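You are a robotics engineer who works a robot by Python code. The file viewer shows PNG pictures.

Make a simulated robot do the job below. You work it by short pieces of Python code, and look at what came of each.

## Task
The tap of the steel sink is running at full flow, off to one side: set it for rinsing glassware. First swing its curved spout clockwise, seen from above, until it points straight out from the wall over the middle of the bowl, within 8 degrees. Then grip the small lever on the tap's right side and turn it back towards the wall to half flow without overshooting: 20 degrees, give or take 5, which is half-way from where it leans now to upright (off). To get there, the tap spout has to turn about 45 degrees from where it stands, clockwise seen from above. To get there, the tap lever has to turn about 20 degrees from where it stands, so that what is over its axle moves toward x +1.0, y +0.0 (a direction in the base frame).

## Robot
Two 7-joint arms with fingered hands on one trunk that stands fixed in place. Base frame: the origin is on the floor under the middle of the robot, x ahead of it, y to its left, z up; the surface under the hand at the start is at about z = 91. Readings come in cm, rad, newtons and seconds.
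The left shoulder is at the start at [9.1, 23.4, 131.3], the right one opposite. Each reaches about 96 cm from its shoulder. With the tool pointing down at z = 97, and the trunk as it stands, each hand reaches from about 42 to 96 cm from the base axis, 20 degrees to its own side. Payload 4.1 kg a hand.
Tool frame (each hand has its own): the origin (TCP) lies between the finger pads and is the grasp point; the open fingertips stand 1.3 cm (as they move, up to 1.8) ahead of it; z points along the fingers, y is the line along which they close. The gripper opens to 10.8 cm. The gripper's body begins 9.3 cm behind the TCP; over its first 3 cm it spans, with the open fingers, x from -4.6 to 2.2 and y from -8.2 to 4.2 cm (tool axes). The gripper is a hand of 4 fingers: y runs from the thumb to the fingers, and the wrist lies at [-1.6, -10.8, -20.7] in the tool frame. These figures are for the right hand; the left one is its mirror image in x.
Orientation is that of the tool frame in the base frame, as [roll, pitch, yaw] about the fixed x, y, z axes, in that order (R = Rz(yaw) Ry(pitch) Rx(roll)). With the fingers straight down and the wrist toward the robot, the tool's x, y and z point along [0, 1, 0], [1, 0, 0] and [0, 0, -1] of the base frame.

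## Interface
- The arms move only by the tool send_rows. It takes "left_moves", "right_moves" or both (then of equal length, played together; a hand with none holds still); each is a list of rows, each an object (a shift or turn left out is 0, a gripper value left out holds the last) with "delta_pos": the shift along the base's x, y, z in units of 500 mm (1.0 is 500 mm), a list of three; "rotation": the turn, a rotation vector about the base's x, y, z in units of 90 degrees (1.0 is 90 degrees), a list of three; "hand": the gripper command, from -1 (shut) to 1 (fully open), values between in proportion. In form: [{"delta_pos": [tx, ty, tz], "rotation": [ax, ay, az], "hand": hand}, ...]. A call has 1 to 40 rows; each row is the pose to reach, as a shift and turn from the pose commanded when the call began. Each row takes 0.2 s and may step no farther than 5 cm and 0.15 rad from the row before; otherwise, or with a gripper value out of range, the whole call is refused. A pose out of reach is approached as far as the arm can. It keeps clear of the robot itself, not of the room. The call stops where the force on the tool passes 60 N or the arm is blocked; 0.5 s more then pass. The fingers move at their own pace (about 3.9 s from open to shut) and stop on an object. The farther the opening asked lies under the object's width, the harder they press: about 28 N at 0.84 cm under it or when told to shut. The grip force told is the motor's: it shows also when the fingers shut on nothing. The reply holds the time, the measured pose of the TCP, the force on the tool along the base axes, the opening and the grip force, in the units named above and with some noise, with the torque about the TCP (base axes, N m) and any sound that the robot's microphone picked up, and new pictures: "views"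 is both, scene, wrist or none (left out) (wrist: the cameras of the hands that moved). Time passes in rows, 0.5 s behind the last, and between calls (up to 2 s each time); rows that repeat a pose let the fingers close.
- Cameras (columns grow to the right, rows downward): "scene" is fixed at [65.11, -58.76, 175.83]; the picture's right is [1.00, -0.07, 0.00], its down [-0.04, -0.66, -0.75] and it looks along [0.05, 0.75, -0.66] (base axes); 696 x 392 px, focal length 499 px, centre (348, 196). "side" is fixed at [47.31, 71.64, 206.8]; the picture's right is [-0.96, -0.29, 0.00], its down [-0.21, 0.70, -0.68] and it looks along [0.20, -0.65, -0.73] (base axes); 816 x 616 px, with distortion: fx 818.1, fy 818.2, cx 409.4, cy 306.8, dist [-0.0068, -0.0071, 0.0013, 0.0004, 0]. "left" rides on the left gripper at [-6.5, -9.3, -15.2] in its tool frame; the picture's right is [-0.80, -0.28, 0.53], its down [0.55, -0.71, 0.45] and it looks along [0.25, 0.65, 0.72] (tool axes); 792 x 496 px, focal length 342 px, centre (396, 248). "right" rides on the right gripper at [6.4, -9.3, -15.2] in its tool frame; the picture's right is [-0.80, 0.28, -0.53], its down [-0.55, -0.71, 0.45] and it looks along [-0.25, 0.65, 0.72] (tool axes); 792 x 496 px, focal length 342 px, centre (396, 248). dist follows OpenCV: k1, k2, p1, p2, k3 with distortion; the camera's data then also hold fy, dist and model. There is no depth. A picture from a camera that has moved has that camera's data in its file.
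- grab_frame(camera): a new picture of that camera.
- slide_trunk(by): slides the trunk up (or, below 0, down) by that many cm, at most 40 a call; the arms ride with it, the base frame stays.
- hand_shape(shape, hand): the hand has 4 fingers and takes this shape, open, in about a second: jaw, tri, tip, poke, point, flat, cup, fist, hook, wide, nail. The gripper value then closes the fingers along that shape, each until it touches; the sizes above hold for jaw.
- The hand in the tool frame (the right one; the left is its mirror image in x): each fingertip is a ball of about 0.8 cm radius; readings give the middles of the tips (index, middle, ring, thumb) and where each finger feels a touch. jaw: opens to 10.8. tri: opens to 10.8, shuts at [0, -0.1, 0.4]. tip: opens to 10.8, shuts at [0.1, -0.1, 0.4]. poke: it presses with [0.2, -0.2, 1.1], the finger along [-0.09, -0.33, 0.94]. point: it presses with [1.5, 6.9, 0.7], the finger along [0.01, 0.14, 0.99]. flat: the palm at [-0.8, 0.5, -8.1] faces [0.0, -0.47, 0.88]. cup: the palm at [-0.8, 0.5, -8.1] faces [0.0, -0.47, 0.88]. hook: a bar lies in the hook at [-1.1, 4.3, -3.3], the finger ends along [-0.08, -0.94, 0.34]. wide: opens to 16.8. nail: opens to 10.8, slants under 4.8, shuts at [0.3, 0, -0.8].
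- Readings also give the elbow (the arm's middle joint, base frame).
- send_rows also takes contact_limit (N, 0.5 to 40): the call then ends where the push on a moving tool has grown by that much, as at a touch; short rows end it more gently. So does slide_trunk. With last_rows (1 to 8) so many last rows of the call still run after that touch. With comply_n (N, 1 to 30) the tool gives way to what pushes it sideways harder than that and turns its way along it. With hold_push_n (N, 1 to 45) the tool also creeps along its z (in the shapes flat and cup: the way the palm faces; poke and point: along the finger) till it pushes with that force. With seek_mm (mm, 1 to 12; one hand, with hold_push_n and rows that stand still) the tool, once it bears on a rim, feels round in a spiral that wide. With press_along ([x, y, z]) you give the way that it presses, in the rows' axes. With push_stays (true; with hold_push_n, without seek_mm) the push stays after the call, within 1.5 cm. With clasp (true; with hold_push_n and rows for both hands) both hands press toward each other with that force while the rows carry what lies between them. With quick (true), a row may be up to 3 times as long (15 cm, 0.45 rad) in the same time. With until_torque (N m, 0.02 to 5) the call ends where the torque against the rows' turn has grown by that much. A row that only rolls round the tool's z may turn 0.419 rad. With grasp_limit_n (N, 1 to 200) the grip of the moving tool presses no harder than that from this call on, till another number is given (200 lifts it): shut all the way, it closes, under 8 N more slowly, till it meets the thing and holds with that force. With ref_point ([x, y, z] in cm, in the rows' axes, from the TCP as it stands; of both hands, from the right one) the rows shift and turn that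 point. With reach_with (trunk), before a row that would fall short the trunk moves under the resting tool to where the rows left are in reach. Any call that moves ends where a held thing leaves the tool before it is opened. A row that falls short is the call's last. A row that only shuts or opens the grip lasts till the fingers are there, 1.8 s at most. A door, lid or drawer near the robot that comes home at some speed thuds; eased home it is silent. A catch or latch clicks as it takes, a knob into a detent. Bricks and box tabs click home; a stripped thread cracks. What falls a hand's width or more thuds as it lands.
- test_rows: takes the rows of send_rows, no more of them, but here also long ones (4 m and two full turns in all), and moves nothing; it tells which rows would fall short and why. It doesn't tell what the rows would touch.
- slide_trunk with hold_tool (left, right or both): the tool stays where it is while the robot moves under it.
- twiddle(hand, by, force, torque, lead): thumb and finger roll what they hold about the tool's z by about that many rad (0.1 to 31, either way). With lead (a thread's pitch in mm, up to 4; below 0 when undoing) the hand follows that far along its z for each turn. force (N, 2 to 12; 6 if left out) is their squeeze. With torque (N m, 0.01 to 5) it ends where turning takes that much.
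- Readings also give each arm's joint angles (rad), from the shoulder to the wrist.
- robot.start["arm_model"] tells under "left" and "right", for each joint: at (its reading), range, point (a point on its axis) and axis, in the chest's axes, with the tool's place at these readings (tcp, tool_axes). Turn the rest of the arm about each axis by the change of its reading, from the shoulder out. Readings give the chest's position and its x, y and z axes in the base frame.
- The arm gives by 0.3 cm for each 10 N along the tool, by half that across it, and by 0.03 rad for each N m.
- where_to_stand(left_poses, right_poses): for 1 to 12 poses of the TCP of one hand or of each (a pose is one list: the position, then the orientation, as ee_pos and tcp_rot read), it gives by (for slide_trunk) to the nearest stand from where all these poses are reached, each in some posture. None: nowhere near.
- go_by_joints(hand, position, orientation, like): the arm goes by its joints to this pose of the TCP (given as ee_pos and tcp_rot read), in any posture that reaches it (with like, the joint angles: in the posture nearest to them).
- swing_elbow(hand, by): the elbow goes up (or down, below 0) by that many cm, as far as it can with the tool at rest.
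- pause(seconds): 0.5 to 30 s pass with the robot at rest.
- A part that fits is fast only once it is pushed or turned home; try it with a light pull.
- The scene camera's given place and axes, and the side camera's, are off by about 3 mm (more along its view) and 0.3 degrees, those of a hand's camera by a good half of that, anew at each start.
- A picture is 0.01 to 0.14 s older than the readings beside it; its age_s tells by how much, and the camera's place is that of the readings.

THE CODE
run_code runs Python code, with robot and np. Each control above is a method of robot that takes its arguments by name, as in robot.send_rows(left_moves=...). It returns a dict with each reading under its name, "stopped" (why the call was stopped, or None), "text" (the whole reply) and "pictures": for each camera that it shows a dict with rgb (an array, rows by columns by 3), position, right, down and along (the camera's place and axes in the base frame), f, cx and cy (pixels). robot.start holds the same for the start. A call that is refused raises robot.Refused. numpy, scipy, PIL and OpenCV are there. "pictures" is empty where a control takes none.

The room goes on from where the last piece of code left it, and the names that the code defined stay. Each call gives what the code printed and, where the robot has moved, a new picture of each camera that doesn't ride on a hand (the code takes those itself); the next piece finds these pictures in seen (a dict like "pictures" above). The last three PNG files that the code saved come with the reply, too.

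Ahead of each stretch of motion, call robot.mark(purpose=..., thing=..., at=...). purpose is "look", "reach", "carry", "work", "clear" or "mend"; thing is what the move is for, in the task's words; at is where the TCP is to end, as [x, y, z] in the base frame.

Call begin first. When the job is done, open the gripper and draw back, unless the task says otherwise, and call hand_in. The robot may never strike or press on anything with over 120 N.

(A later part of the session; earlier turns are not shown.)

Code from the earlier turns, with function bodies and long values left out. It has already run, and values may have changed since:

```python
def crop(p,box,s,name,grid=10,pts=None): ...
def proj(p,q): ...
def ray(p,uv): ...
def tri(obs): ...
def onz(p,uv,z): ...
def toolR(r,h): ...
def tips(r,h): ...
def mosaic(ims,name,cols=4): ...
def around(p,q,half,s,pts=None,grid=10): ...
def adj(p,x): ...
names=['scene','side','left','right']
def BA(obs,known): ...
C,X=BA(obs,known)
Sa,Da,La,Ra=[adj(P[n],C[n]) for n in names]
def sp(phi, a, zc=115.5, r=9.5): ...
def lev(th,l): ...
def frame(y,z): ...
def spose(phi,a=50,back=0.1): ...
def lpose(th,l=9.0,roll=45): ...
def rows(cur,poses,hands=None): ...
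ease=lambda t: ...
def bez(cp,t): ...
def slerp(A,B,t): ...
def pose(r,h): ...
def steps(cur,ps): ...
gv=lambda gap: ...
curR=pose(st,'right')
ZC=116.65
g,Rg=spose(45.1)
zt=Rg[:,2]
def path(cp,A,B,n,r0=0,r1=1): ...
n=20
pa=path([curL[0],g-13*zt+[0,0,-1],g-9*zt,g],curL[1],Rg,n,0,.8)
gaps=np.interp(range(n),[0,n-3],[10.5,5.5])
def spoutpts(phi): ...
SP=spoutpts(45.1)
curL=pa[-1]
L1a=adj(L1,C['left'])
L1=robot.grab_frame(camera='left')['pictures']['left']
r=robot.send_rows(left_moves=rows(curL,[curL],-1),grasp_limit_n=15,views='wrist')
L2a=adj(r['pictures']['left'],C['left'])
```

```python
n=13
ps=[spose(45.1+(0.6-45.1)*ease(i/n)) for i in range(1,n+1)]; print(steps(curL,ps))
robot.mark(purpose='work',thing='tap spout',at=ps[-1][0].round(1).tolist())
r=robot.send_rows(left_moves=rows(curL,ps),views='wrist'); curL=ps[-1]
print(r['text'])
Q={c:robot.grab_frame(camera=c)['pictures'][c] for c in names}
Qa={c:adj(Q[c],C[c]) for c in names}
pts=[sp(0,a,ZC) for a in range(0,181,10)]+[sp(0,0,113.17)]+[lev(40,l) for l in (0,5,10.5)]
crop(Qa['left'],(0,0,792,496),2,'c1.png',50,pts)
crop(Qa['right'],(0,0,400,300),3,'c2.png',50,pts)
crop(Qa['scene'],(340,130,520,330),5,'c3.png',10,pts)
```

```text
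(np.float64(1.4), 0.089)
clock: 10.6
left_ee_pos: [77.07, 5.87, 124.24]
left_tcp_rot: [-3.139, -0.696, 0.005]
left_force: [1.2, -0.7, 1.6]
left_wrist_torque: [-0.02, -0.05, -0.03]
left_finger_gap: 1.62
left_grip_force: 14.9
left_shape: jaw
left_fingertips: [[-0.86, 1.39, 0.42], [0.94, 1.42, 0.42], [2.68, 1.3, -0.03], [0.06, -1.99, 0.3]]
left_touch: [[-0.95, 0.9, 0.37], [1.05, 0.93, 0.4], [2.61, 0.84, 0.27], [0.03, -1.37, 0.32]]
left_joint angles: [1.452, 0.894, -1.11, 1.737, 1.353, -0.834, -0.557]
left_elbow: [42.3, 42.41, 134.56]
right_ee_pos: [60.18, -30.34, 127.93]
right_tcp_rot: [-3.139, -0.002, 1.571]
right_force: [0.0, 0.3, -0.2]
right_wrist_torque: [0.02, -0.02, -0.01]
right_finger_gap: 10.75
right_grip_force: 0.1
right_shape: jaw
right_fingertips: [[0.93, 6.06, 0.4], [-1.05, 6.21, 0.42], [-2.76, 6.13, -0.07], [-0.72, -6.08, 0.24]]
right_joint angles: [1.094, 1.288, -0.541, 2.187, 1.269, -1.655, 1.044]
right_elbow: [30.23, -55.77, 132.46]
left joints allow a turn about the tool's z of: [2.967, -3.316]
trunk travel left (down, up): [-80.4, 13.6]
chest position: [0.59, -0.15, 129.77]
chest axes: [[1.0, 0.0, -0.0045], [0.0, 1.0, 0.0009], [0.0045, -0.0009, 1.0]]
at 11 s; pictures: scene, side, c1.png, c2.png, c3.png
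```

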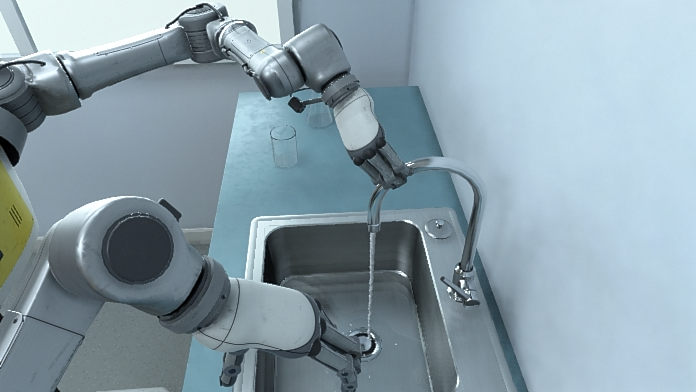

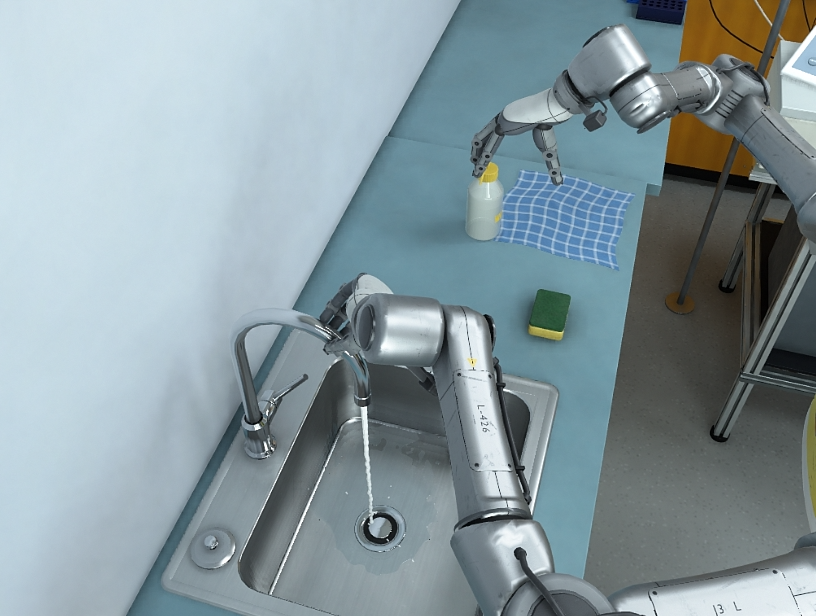

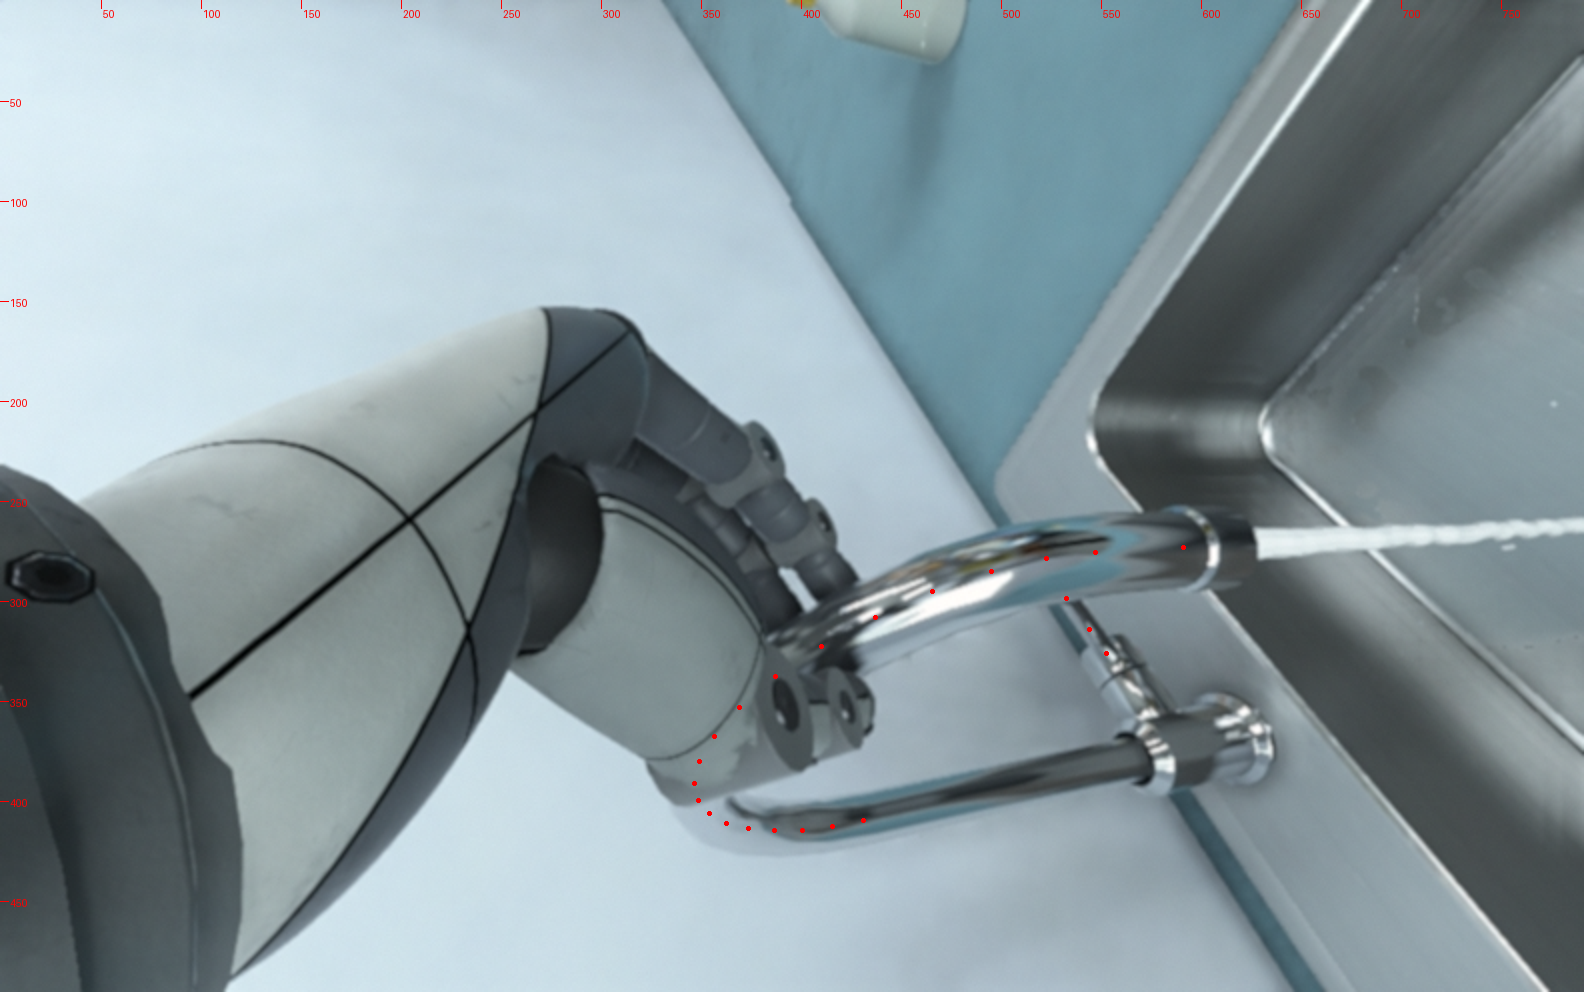

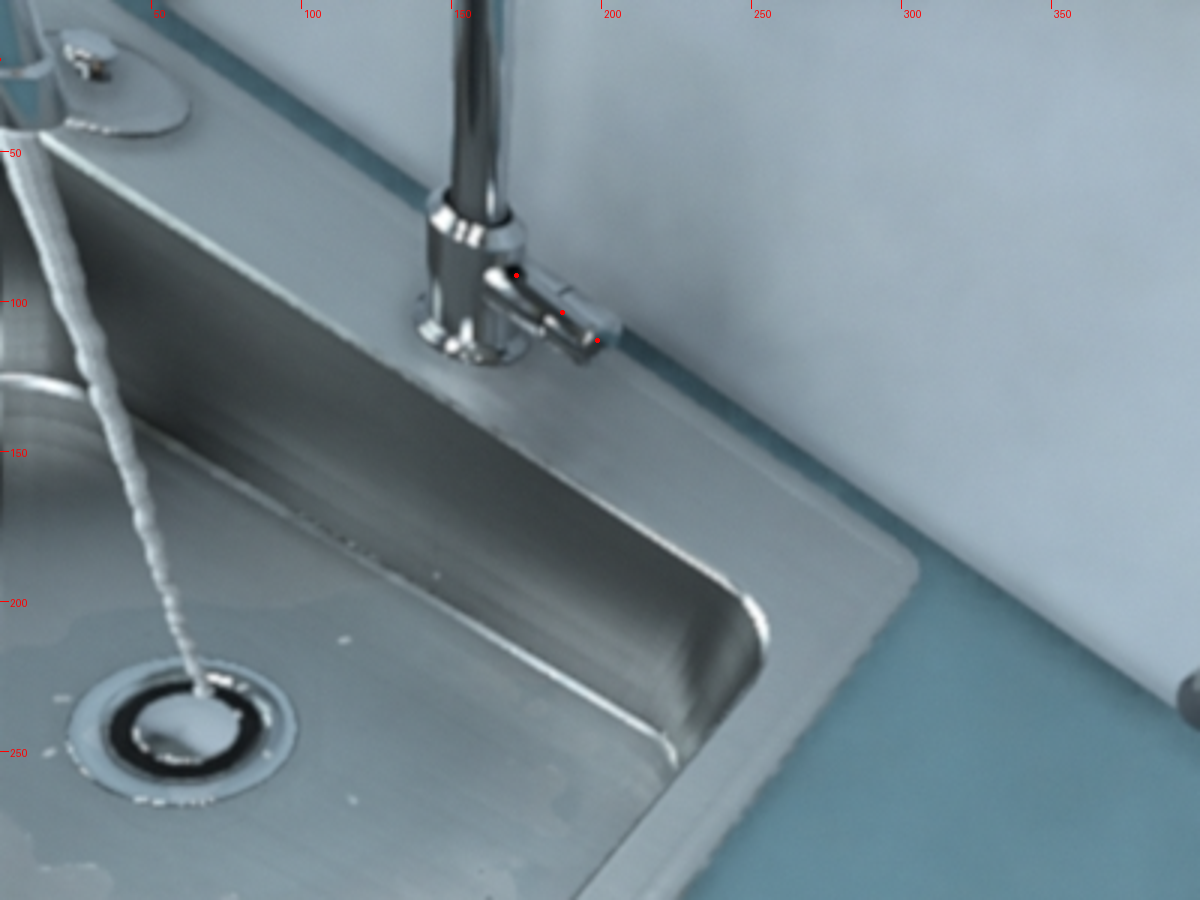

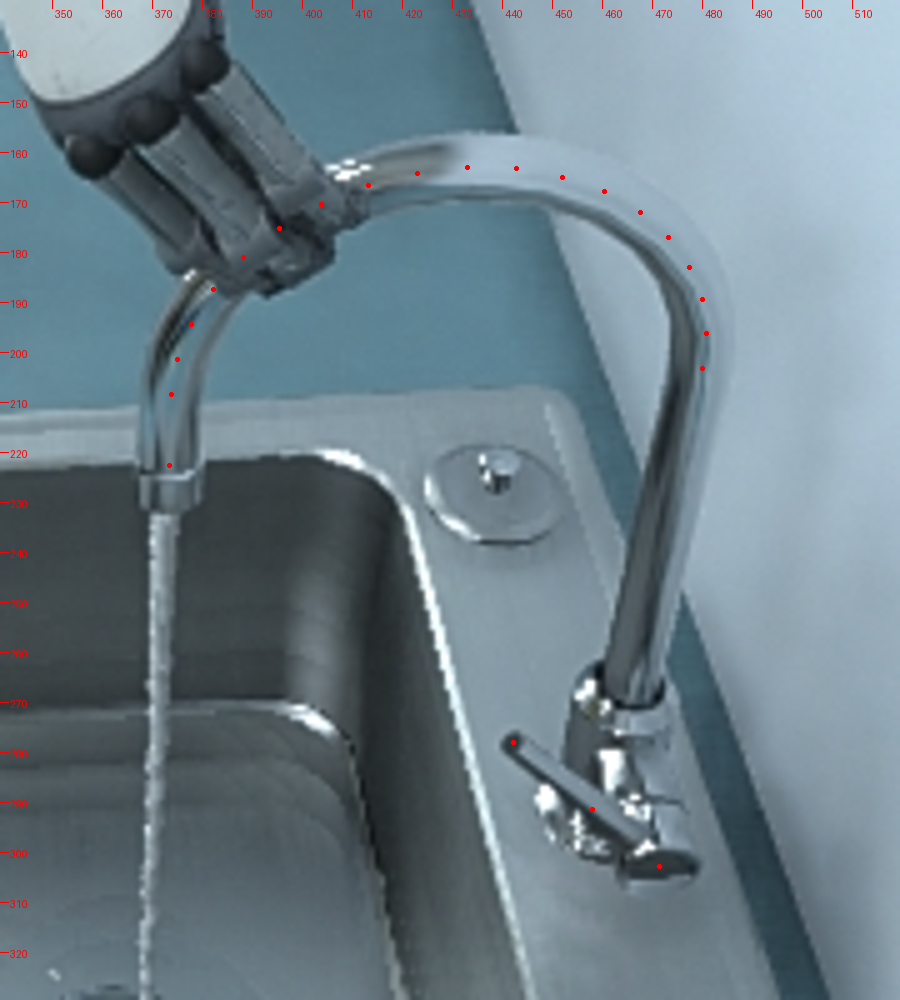

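```python
def lpose(th,l=8.6,beta=42,gam=5,back=0.35,oy=0.25):
    t=np.radians(th); b=np.radians(beta); c=np.radians(gam)
    u=np.array([-np.sin(t),0,np.cos(t)]); xp=np.array([np.cos(t),0,np.sin(t)]); Y=np.array([0,1.,0])
    y=np.cos(c)*xp+np.sin(c)*Y; z=np.cos(b)*(np.cos(c)*Y-np.sin(c)*xp)-np.sin(b)*u
    return lev(th,l)-back*z+oy*y,frame(y,z)
zt=curL[1][:,2]
restL=np.array([65,20,134.])
pl=path([curL[0],curL[0]-7*zt,curL[0]-11*zt,restL],curL[1],curL[1],10); print(steps(curL,pl))
SP=spoutpts(0)
for (p,Rm) in pl:
    h=5/2+.8; T=np.array([[-.9,h,.6],[1,h,.6],[2.8,h,.2],[.4,-h,.5]])@Rm.T+p
    print(p.round(1),(np.linalg.norm(T[:,None]-SP[None],axis=2).min(1)-1.95).round(1))
print(robot.test_rows(left_moves=rows(curL,pl))['text'])
g2,R2=lpose(40); z2=R2[:,2]; pre2=g2-3*z2
print(g2,R2.round(2))
n=20
pb=path([curR[0],pre2-12*z2,pre2-6*z2,pre2],curR[1],R2,n,0,.9); print(steps(curR,pb))
gaps2=np.interp(range(n),[0,n-3],[10.5,4.0])
for p,Rm in pb[::2]+[lpose(40),lpose(20)]:
    print(p.round(1),'wrist',(p+Rm@[-1.6,-10.8,-20.7]).round(1),'cam',(p+Rm@[6.4,-9.3,-15.2]).round(1),'knuckle',(p+Rm@[-5,6,-4]).round(1))
print(robot.test_rows(right_moves=rows(curR,pb+[lpose(t) for t in (40,35,30,25,20,17)]+[lpose(20,back=15)]))['text'])
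print('bottle',onz(Da,(483,228),91),'sponge',onz(Da,(549,318),91))
```

```text
(np.float64(3.5), 0.0)
[ 76.7   5.8 124.5] [1.5 1.5 1.6 1.2]
[ 75.5   5.8 125.9] [2.  2.  2.4 1.8]
[ 73.8   6.  127.9] [3.7 3.7 4.2 3.9]
[ 71.7   7.1 130. ] [6.  5.9 6.5 7. ]
[ 69.7   9.4 131.7] [ 8.2  8.2  8.7 10.4]
[ 68.1  12.4 132.7] [10.5 10.4 10.8 13.6]
[ 66.8  15.3 133.3] [12.8 12.6 13.  16.5]
[ 65.8  17.7 133.7] [14.7 14.6 14.9 18.9]
[ 65.2  19.4 133.9] [16.1 16.  16.3 20.5]
[ 65.  20. 134.] [16.7 16.5 16.8 21.1]
every row is in reach
left fingertips at the last pose, as now bent (base frame): [[64.5, 18.6, 133.1], [65.9, 18.6, 134.3], [67.0, 18.7, 135.7], [65.1, 22.0, 133.8]]
[ 87.28963648  -0.88732199 103.44204346] [[-0.52  0.76  0.38]
 [ 0.67  0.09  0.74]
 [ 0.53  0.64 -0.55]]
(np.float64(3.3), 0.088)
[ 60.4 -30.1 127.8] wrist [ 49.5 -31.9 148.5] cam [ 51.  -23.9 143. ] knuckle [ 66.4 -35.1 131.8]
[ 62.  -28.8 126.7] wrist [ 50.3 -31.9 146.7] cam [ 51.8 -23.5 141.8] knuckle [ 67.9 -33.8 130.6]
[ 64.7 -26.4 124.5] wrist [ 51.9 -31.7 143.3] cam [ 53.3 -22.9 139.3] knuckle [ 70.6 -31.5 128.5]
[ 68.3 -23.2 121.7] wrist [ 54.2 -31.3 138.6] cam [ 55.5 -22.  135.6] knuckle [ 74.1 -28.5 125.6]
[ 72.4 -19.5 118.5] wrist [ 57.2 -30.5 132.6] cam [ 58.2 -20.8 131. ] knuckle [ 78.1 -24.9 122.3]
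[ 76.4 -15.6 115.1] wrist [ 60.8 -29.1 126.1] cam [ 61.2 -19.2 125.8] knuckle [ 82.2 -21.1 118.8]
[ 80.2 -11.7 111.8] wrist [ 64.4 -27.1 119.8] cam [ 64.4 -17.3 120.6] knuckle [ 85.9 -17.3 115.4]
[ 83.2  -8.  108.9] wrist [ 67.6 -24.7 114.3] cam [ 67.  -15.  115.9] knuckle [ 88.8 -13.8 112.4]
[ 85.1  -5.1 106.6] wrist [ 69.8 -22.3 110.5] cam [ 68.9 -12.8 112.6] knuckle [ 90.8 -10.8 110. ]
[ 86.   -3.3 105.3] wrist [ 70.7 -20.7 109. ] cam [ 69.8 -11.1 111.2] knuckle [ 91.7  -9.1 108.7]
[ 87.3  -0.9 103.4] wrist [ 72.  -18.2 107.1] cam [ 71.1  -8.7 109.3] knuckle [ 93.   -6.7 106.8]
[ 90.   -0.9 104.9] wrist [ 76.9 -18.2 113.6] cam [ 76.8  -8.7 116. ] knuckle [ 96.5  -6.7 106.2]
every row is in reach
right fingertips at the last pose, as now bent (base frame): [[92.9, -10.3, 116.9], [93.6, -11.5, 115.7], [94.1, -13.0, 114.7], [81.9, -12.6, 111.8]]
bottle [ 69.6623058  -58.35486838  91.        ] sponge [ 51.73092438 -36.72525644  91.        ]
at 11 s; pictures: scene, side
```

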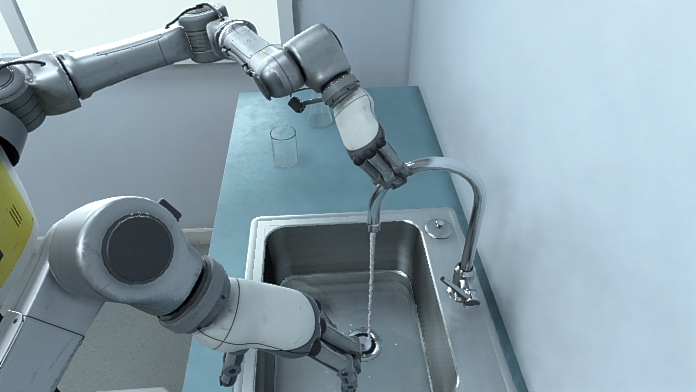

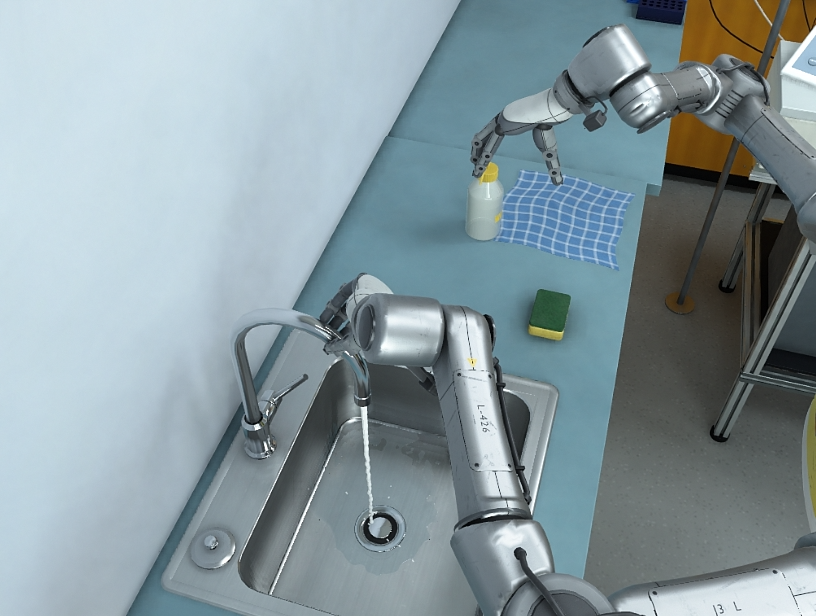

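```python
robot.mark(purpose='clear',thing='tap spout',at=restL.tolist())
r=robot.send_rows(left_moves=rows(curL,[curL]+pl,gv(np.r_[4.5,np.linspace(5,10.8,len(pl))]).clip(-1,1))); curL=pl[-1]
print(r['stopped'],r['left_ee_pos'],r['left_finger_gap'],r['left_force'])
assert r['stopped'] is None
n=21
pb=path([curR[0],g2-15*z2,g2-8*z2,g2],curR[1],R2,n,0,.85); print(steps(curR,pb))
gaps2=np.interp(range(n),[0,n-3],[10.5,4.0])
robot.mark(purpose='reach',thing='tap lever',at=g2.round(1).tolist())
r=robot.send_rows(right_moves=rows(curR,pb,gv(gaps2))); curR=pb[-1]
print(r['text'])
def look():
    Q={c:robot.grab_frame(camera=c)['pictures'][c] for c in names}
    return {c:adj(Q[c],C[c]) for c in names}
Qa=look()
pts=[lev(40,l) for l in (0,5,8.6,10.5)]+[sp(0,0,113.17)]+list(tips(r,'right'))
crop(Qa['right'],(250,150,650,450),3,'c1.png',50,pts)
mosaic([around(Qa[c],lev(40,7),55,6,pts) for c in ('scene','side','left')],'c2.png',2)
```

```text
None [64.98, 20.03, 133.96] 10.59 [-0.2, -0.3, -0.3]
(np.float64(3.37), 0.088)
clock: 20.4
left_ee_pos: [64.93, 20.14, 134.02]
left_tcp_rot: [-3.139, -0.694, 0.007]
left_force: [0.3, 0.1, -0.2]
left_wrist_torque: [-0.01, 0.01, 0.0]
left_finger_gap: 10.59
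left_grip_force: 0.0
left_shape: jaw
left_fingertips: [[-0.78, 5.85, 0.53], [0.9, 6.15, 0.51], [2.82, 6.24, -0.02], [0.76, -6.12, 0.2]]
left_joint angles: [1.438, 1.367, -0.897, 2.073, 1.71, -0.941, -0.649]
left_elbow: [30.1, 54.62, 140.21]
right_ee_pos: [87.13, -0.86, 103.46]
right_tcp_rot: [2.287, -0.562, 2.233]
right_force: [0.3, -0.1, -1.1]
right_wrist_torque: [-0.01, 0.01, 0.03]
right_finger_gap: 3.97
right_grip_force: 0.0
right_shape: jaw
right_fingertips: [[0.81, 2.67, 0.36], [-0.99, 2.78, 0.37], [-2.76, 2.82, -0.12], [-0.23, -2.76, 0.34]]
right_joint angles: [0.909, 0.426, -0.845, 1.14, 0.963, -0.031, 0.536]
right_elbow: [40.18, -32.66, 110.4]
right joints allow a turn about the tool's z of: [2.269, 0.0]
trunk travel left (down, up): [-80.4, 13.6]
chest position: [0.54, 0.11, 129.71]
chest axes: [[1.0, 0.0, -0.0045], [0.0, 1.0, -0.0007], [0.0045, 0.0007, 1.0]]
at 20 s; pictures: scene, side, c1.png, c2.png
```

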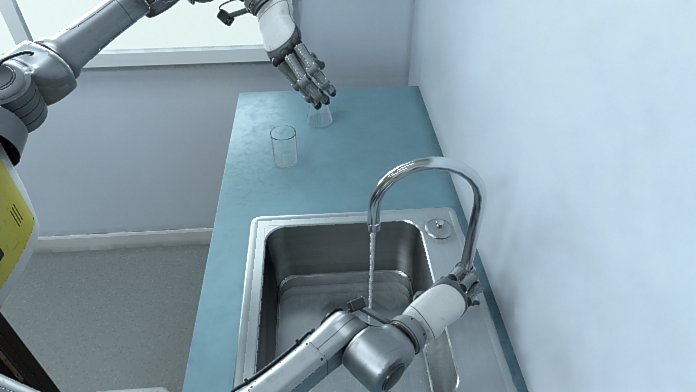

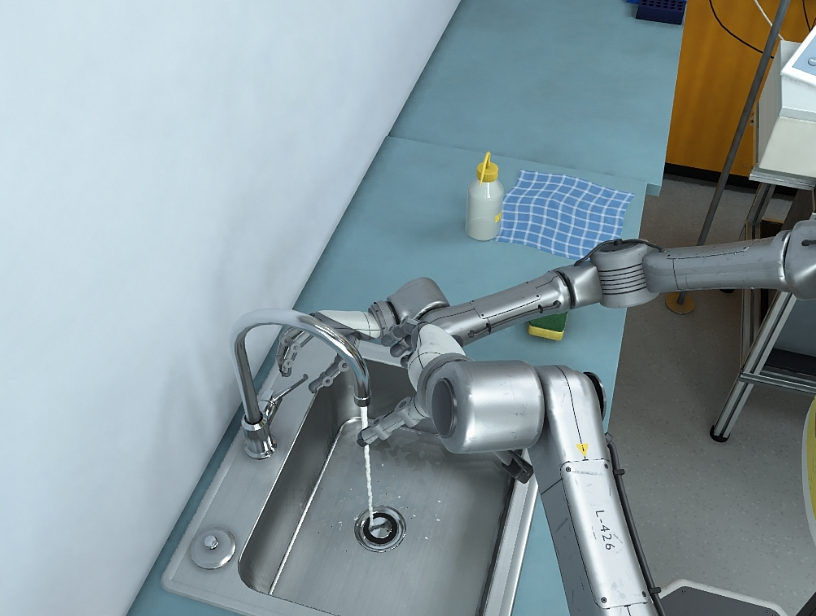

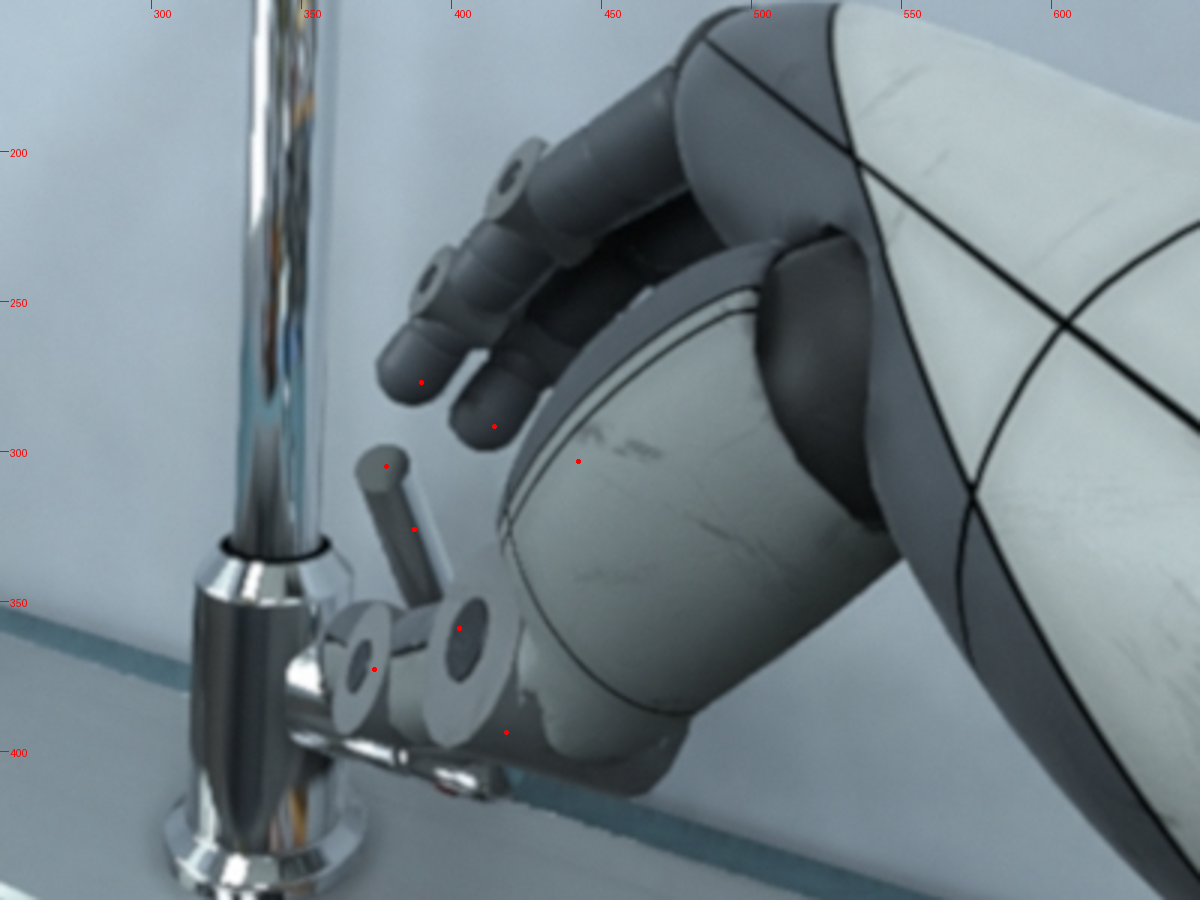

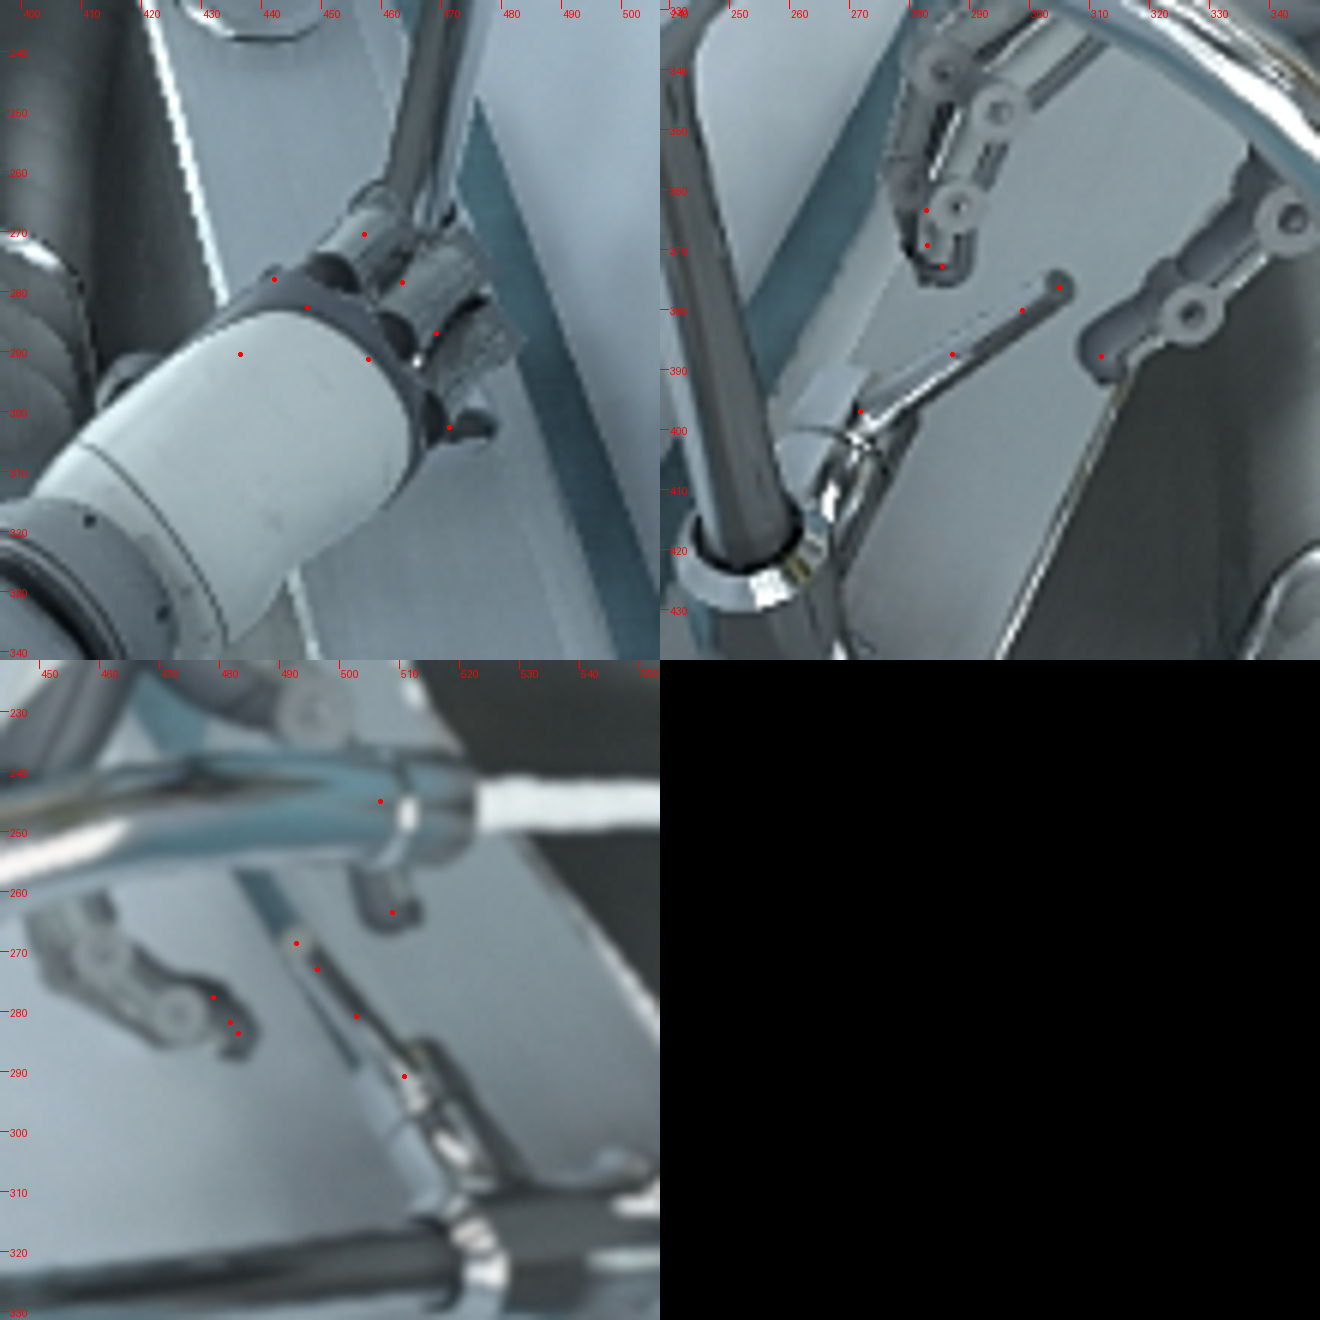

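```python
n=10
ps=[lpose(40+(20-40)*ease(i/n)) for i in range(1,n+1)]
t=robot.test_rows(right_moves=rows(curR,ps))['text']; print(t)
assert 'every row is in reach' in t
r=robot.send_rows(right_moves=rows(curR,[curR],-1),grasp_limit_n=12)
print('\n'.join(l for l in r['text'].split('\n') if not l.startswith('left')))
Qa=look()
pts=[lev(t,10.5) for t in (40,35,30,25,20,15)]
crop(Qa['right'],(250,150,650,450),3,'c1.png',50,pts)
mosaic([around(Qa[c],lev(30,8),40,8,pts) for c in ('side','left')],'c2.png',2)
```

```text
every row is in reach
right fingertips at the last pose, as now bent (base frame): [[92.2, 0.2, 106.2], [92.9, -1.0, 105.0], [93.4, -2.4, 104.1], [87.4, -1.0, 103.7]]
clock: 22.7
right_ee_pos: [87.15, -0.83, 103.42]
right_tcp_rot: [2.286, -0.559, 2.233]
right_force: [0.3, -0.5, 0.7]
right_mean force: [0.11, 0.14, -0.08]
right_wrist_torque: [-0.05, -0.04, -0.02]
right_finger_gap: 0.44
right_grip_force: 8.4
right_shape: jaw
right_fingertips: [[0.93, 0.76, 0.42], [-0.93, 0.65, 0.42], [-2.61, 0.23, 0.02], [-0.07, -1.42, 0.27]]
right_touch: [[0.55, 0.29, 0.24], [-0.69, 0.22, 0.62], -, [0.03, -0.82, 0.36]]
right_joint angles: [0.909, 0.426, -0.845, 1.138, 0.963, -0.031, 0.536]
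right_elbow: [40.18, -32.66, 110.4]
right joints allow a turn about the tool's z of: [2.269, 0.0]
trunk travel left (down, up): [-80.4, 13.6]
chest position: [0.57, 0.12, 129.71]
chest axes: [[1.0, 0.0, -0.0047], [0.0, 1.0, -0.0009], [0.0047, 0.0009, 1.0]]
at 23 s; pictures: scene, side, c1.png, c2.png
```

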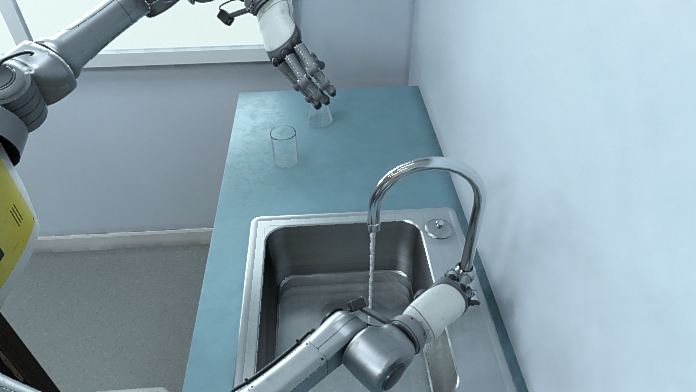

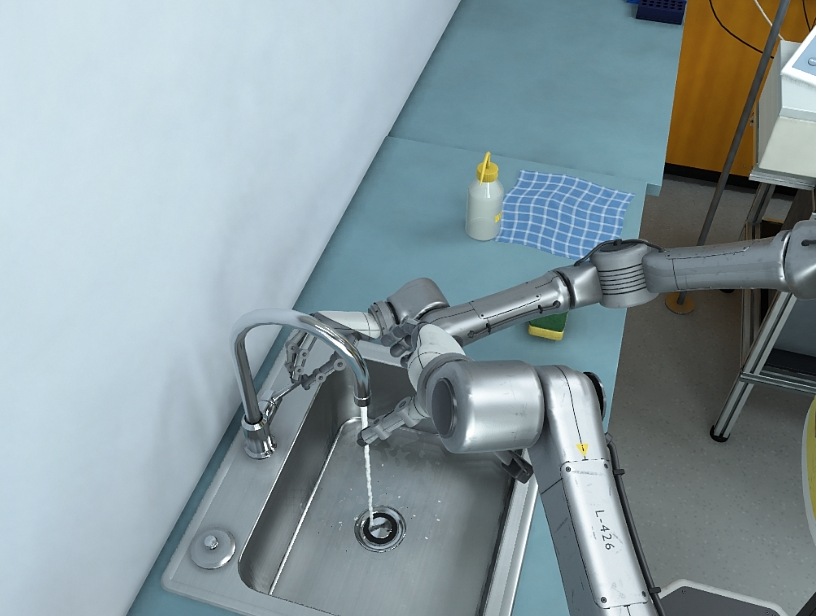

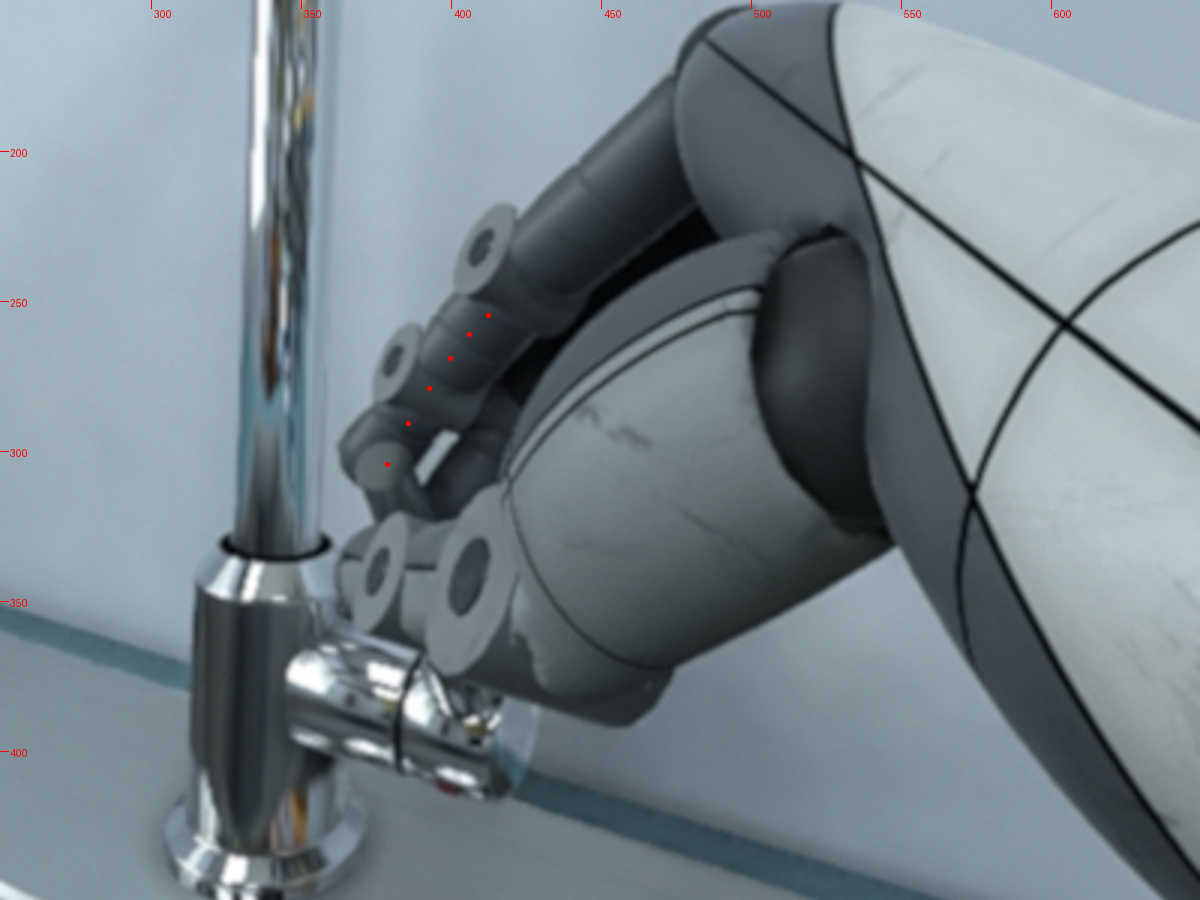

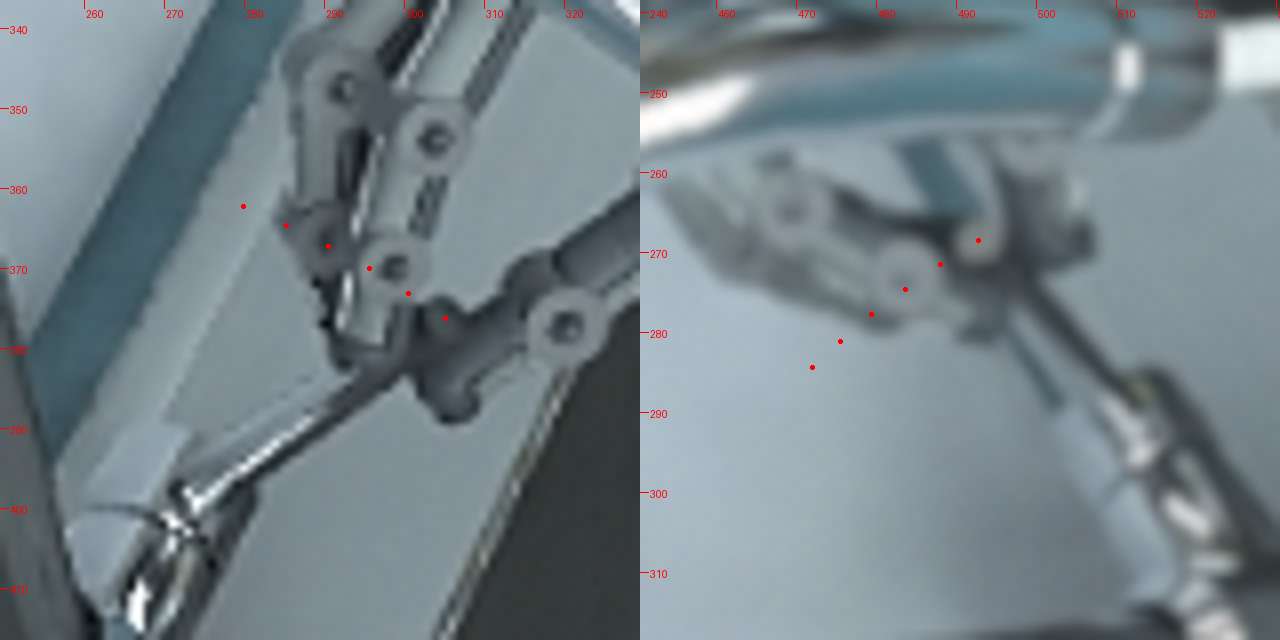

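```python
robot.mark(purpose='work',thing='tap lever',at=ps[-1][0].round(1).tolist())
r=robot.send_rows(right_moves=rows(curR,ps)); curR=ps[-1]
print(r['stopped']); print('\n'.join(l for l in r['text'].split('\n') if not l.startswith('left'))); print(curR[0])
Qa=look()
crop(Qa['right'],(250,150,650,480),3,'c1.png',50,pts)
mosaic([around(Qa[c],lev(30,8),40,8,pts) for c in ('side','left')],'c2.png',2)
```

```text
None
clock: 25.2
right_ee_pos: [89.93, -0.78, 105.05]
right_tcp_rot: [2.652, -0.746, 2.013]
right_force: [-2.9, 1.3, -0.9]
right_wrist_torque: [-0.06, 0.0, -0.01]
right_finger_gap: 0.53
right_grip_force: 11.7
right_shape: jaw
right_fingertips: [[0.93, 0.76, 0.42], [-1.03, 0.59, 0.4], [-2.61, 0.23, 0.02], [-0.07, -1.42, 0.27]]
right_touch: [[0.69, 0.2, 0.3], [-0.62, 0.24, 0.72], -, [-0.03, -0.79, 0.26]]
right_joint angles: [1.19, 0.476, -1.08, 0.956, 1.616, -0.244, 0.421]
right_elbow: [45.05, -30.99, 119.82]
right joints allow a turn about the tool's z of: [0.0, 0.0]
trunk travel left (down, up): [-80.4, 13.6]
chest position: [0.51, 0.15, 129.71]
chest axes: [[1.0, 0.0, -0.0042], [0.0, 1.0, -0.0011], [0.0042, 0.0011, 1.0]]
[ 89.99385846  -0.88732199 104.89436153]
at 25 s; pictures: scene, side, c1.png, c2.png
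```

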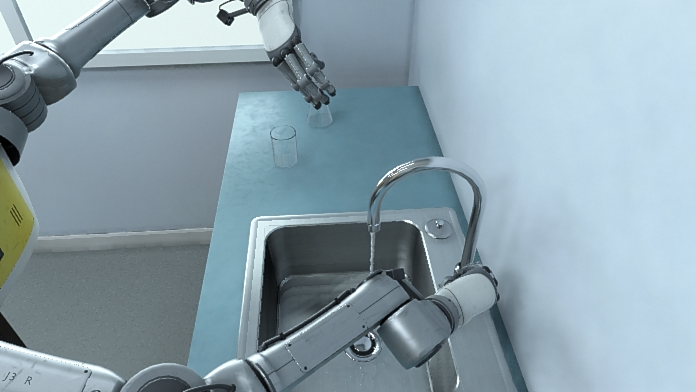

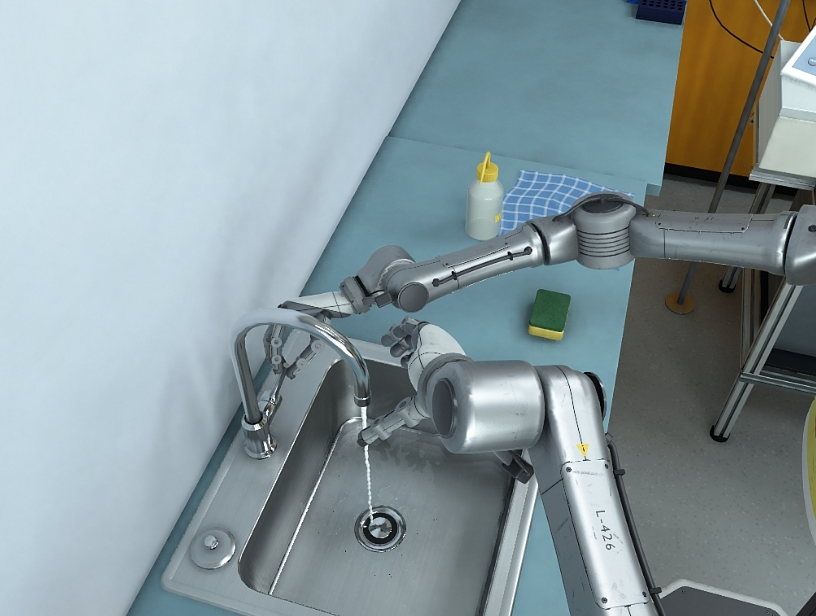

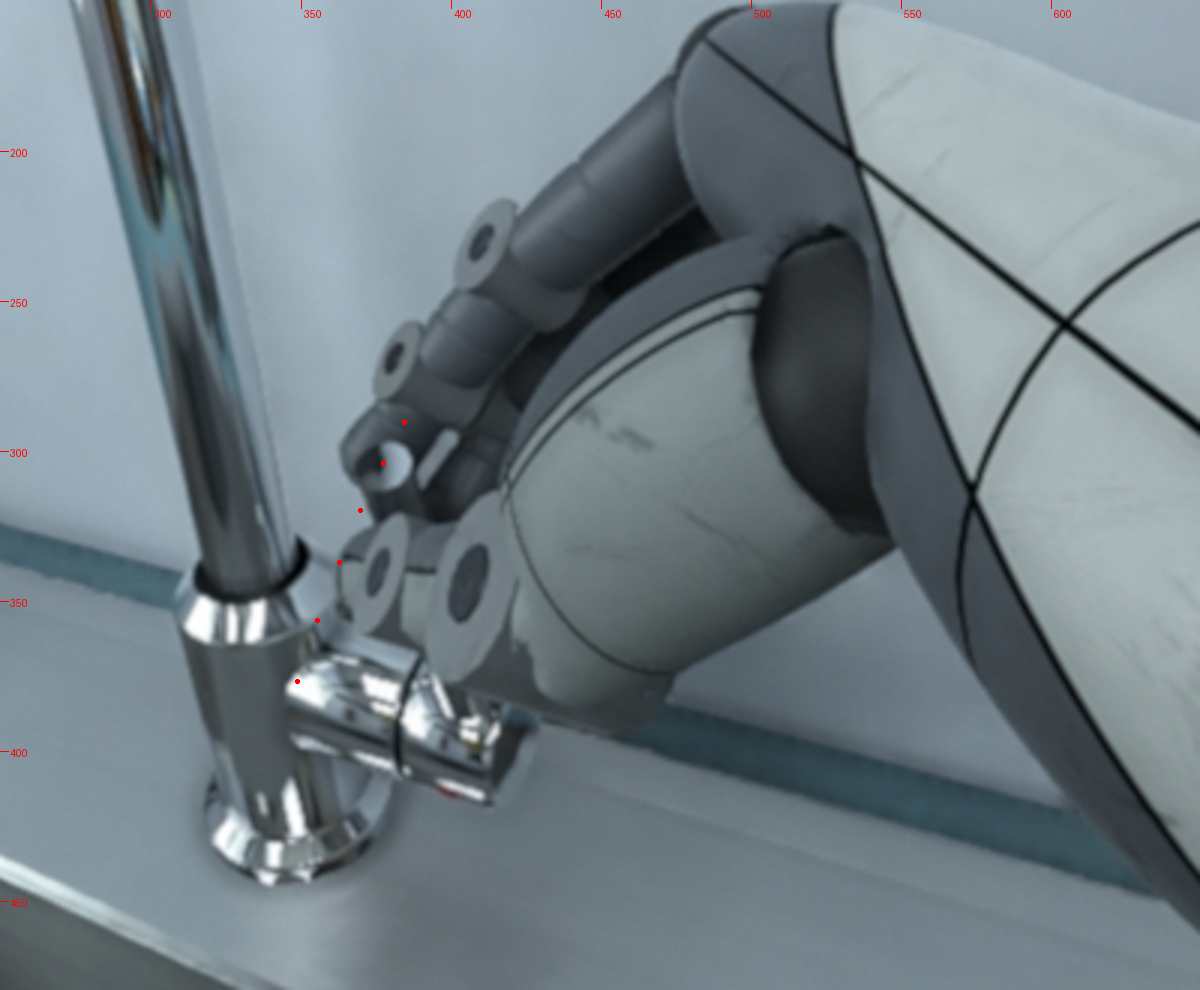

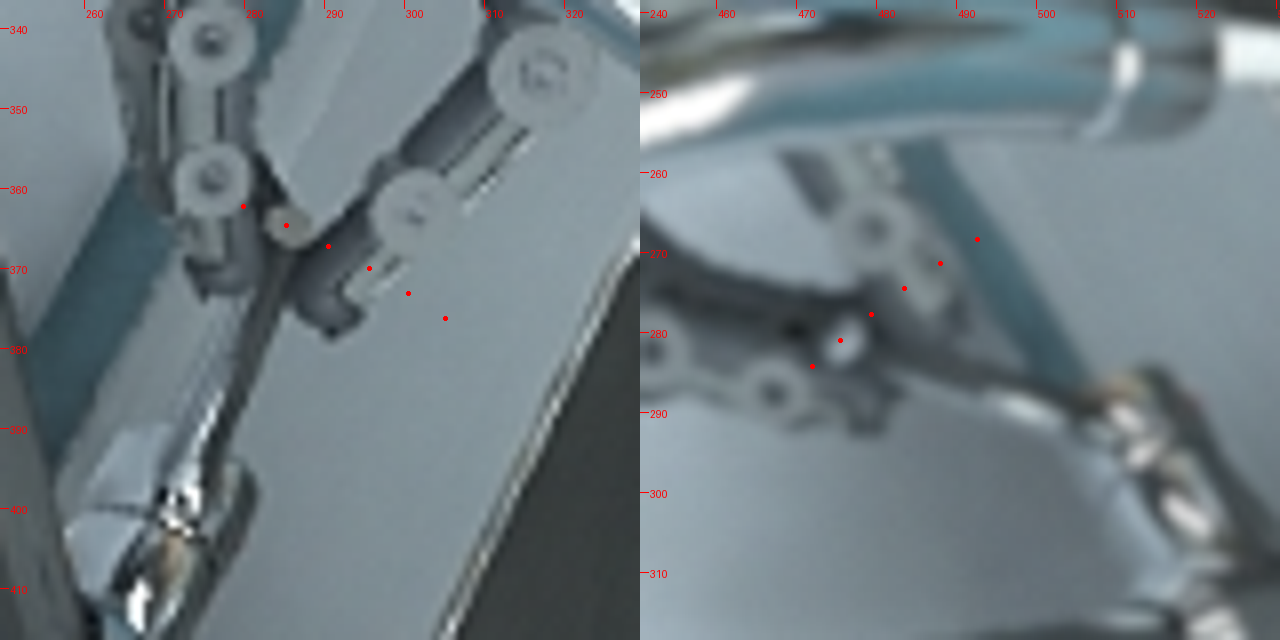

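```python
zt=curR[1][:,2]; restR=np.array([76,-18,121.])
pr=path([curR[0],curR[0]-7*zt,curR[0]-12*zt,restR],curR[1],curR[1],12); print(steps(curR,pr))
hs=gv(np.r_[3.5,3.5,3.5,np.linspace(4,10.8,len(pr)-2)]).clip(-1,1)
rw=rows(curR,[curR]+pr,hs)
t=robot.test_rows(right_moves=rw)['text']; print(t); assert 'every row is in reach' in t
robot.mark(purpose='clear',thing='tap lever',at=restR.tolist())
r=robot.send_rows(right_moves=rw); curR=pr[-1]
print(r['stopped']); print('\n'.join(l for l in r['text'].split('\n') if not l.startswith('left')))
Qa=look()
pts=[lev(t,10.5) for t in (40,25,20,15)]
mosaic([around(Qa[c],lev(25,7),35,8,pts) for c in names],'c1.png',2)
mosaic([around(Qa[c],sp(0,0,113.17),35,8,[sp(p,0,113.17) for p in (-8,0,8)]) for c in names[:3]],'c2.png',3)
```

```text
(np.float64(3.47), 0.0)
every row is in reach
right fingertips at the last pose, as now bent (base frame): [[76.3, -17.0, 121.7], [76.8, -18.3, 120.3], [76.9, -19.8, 119.3], [74.6, -17.9, 120.4]]
None
clock: 30.1
right_ee_pos: [75.91, -17.81, 120.96]
right_tcp_rot: [2.652, -0.746, 2.011]
right_force: [0.4, -0.4, 0.6]
right_wrist_torque: [-0.03, 0.02, 0.0]
right_finger_gap: 10.57
right_grip_force: 0.2
right_shape: jaw
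right_fingertips: [[0.95, 5.88, 0.51], [-0.86, 6.11, 0.35], [-2.78, 6.27, -0.07], [-0.69, -6.06, 0.26]]
right_joint angles: [1.058, 1.166, -0.977, 1.803, 1.257, -0.353, 1.044]
right_elbow: [32.96, -53.41, 127.79]
right joints allow a turn about the tool's z of: [2.967, 0.0]
trunk travel left (down, up): [-80.4, 13.6]
chest position: [0.59, 0.06, 129.72]
chest axes: [[1.0, 0.0, -0.0042], [0.0, 1.0, 0.0001], [0.0042, -0.0001, 1.0]]
at 30 s; pictures: scene, side, c1.png, c2.png
```

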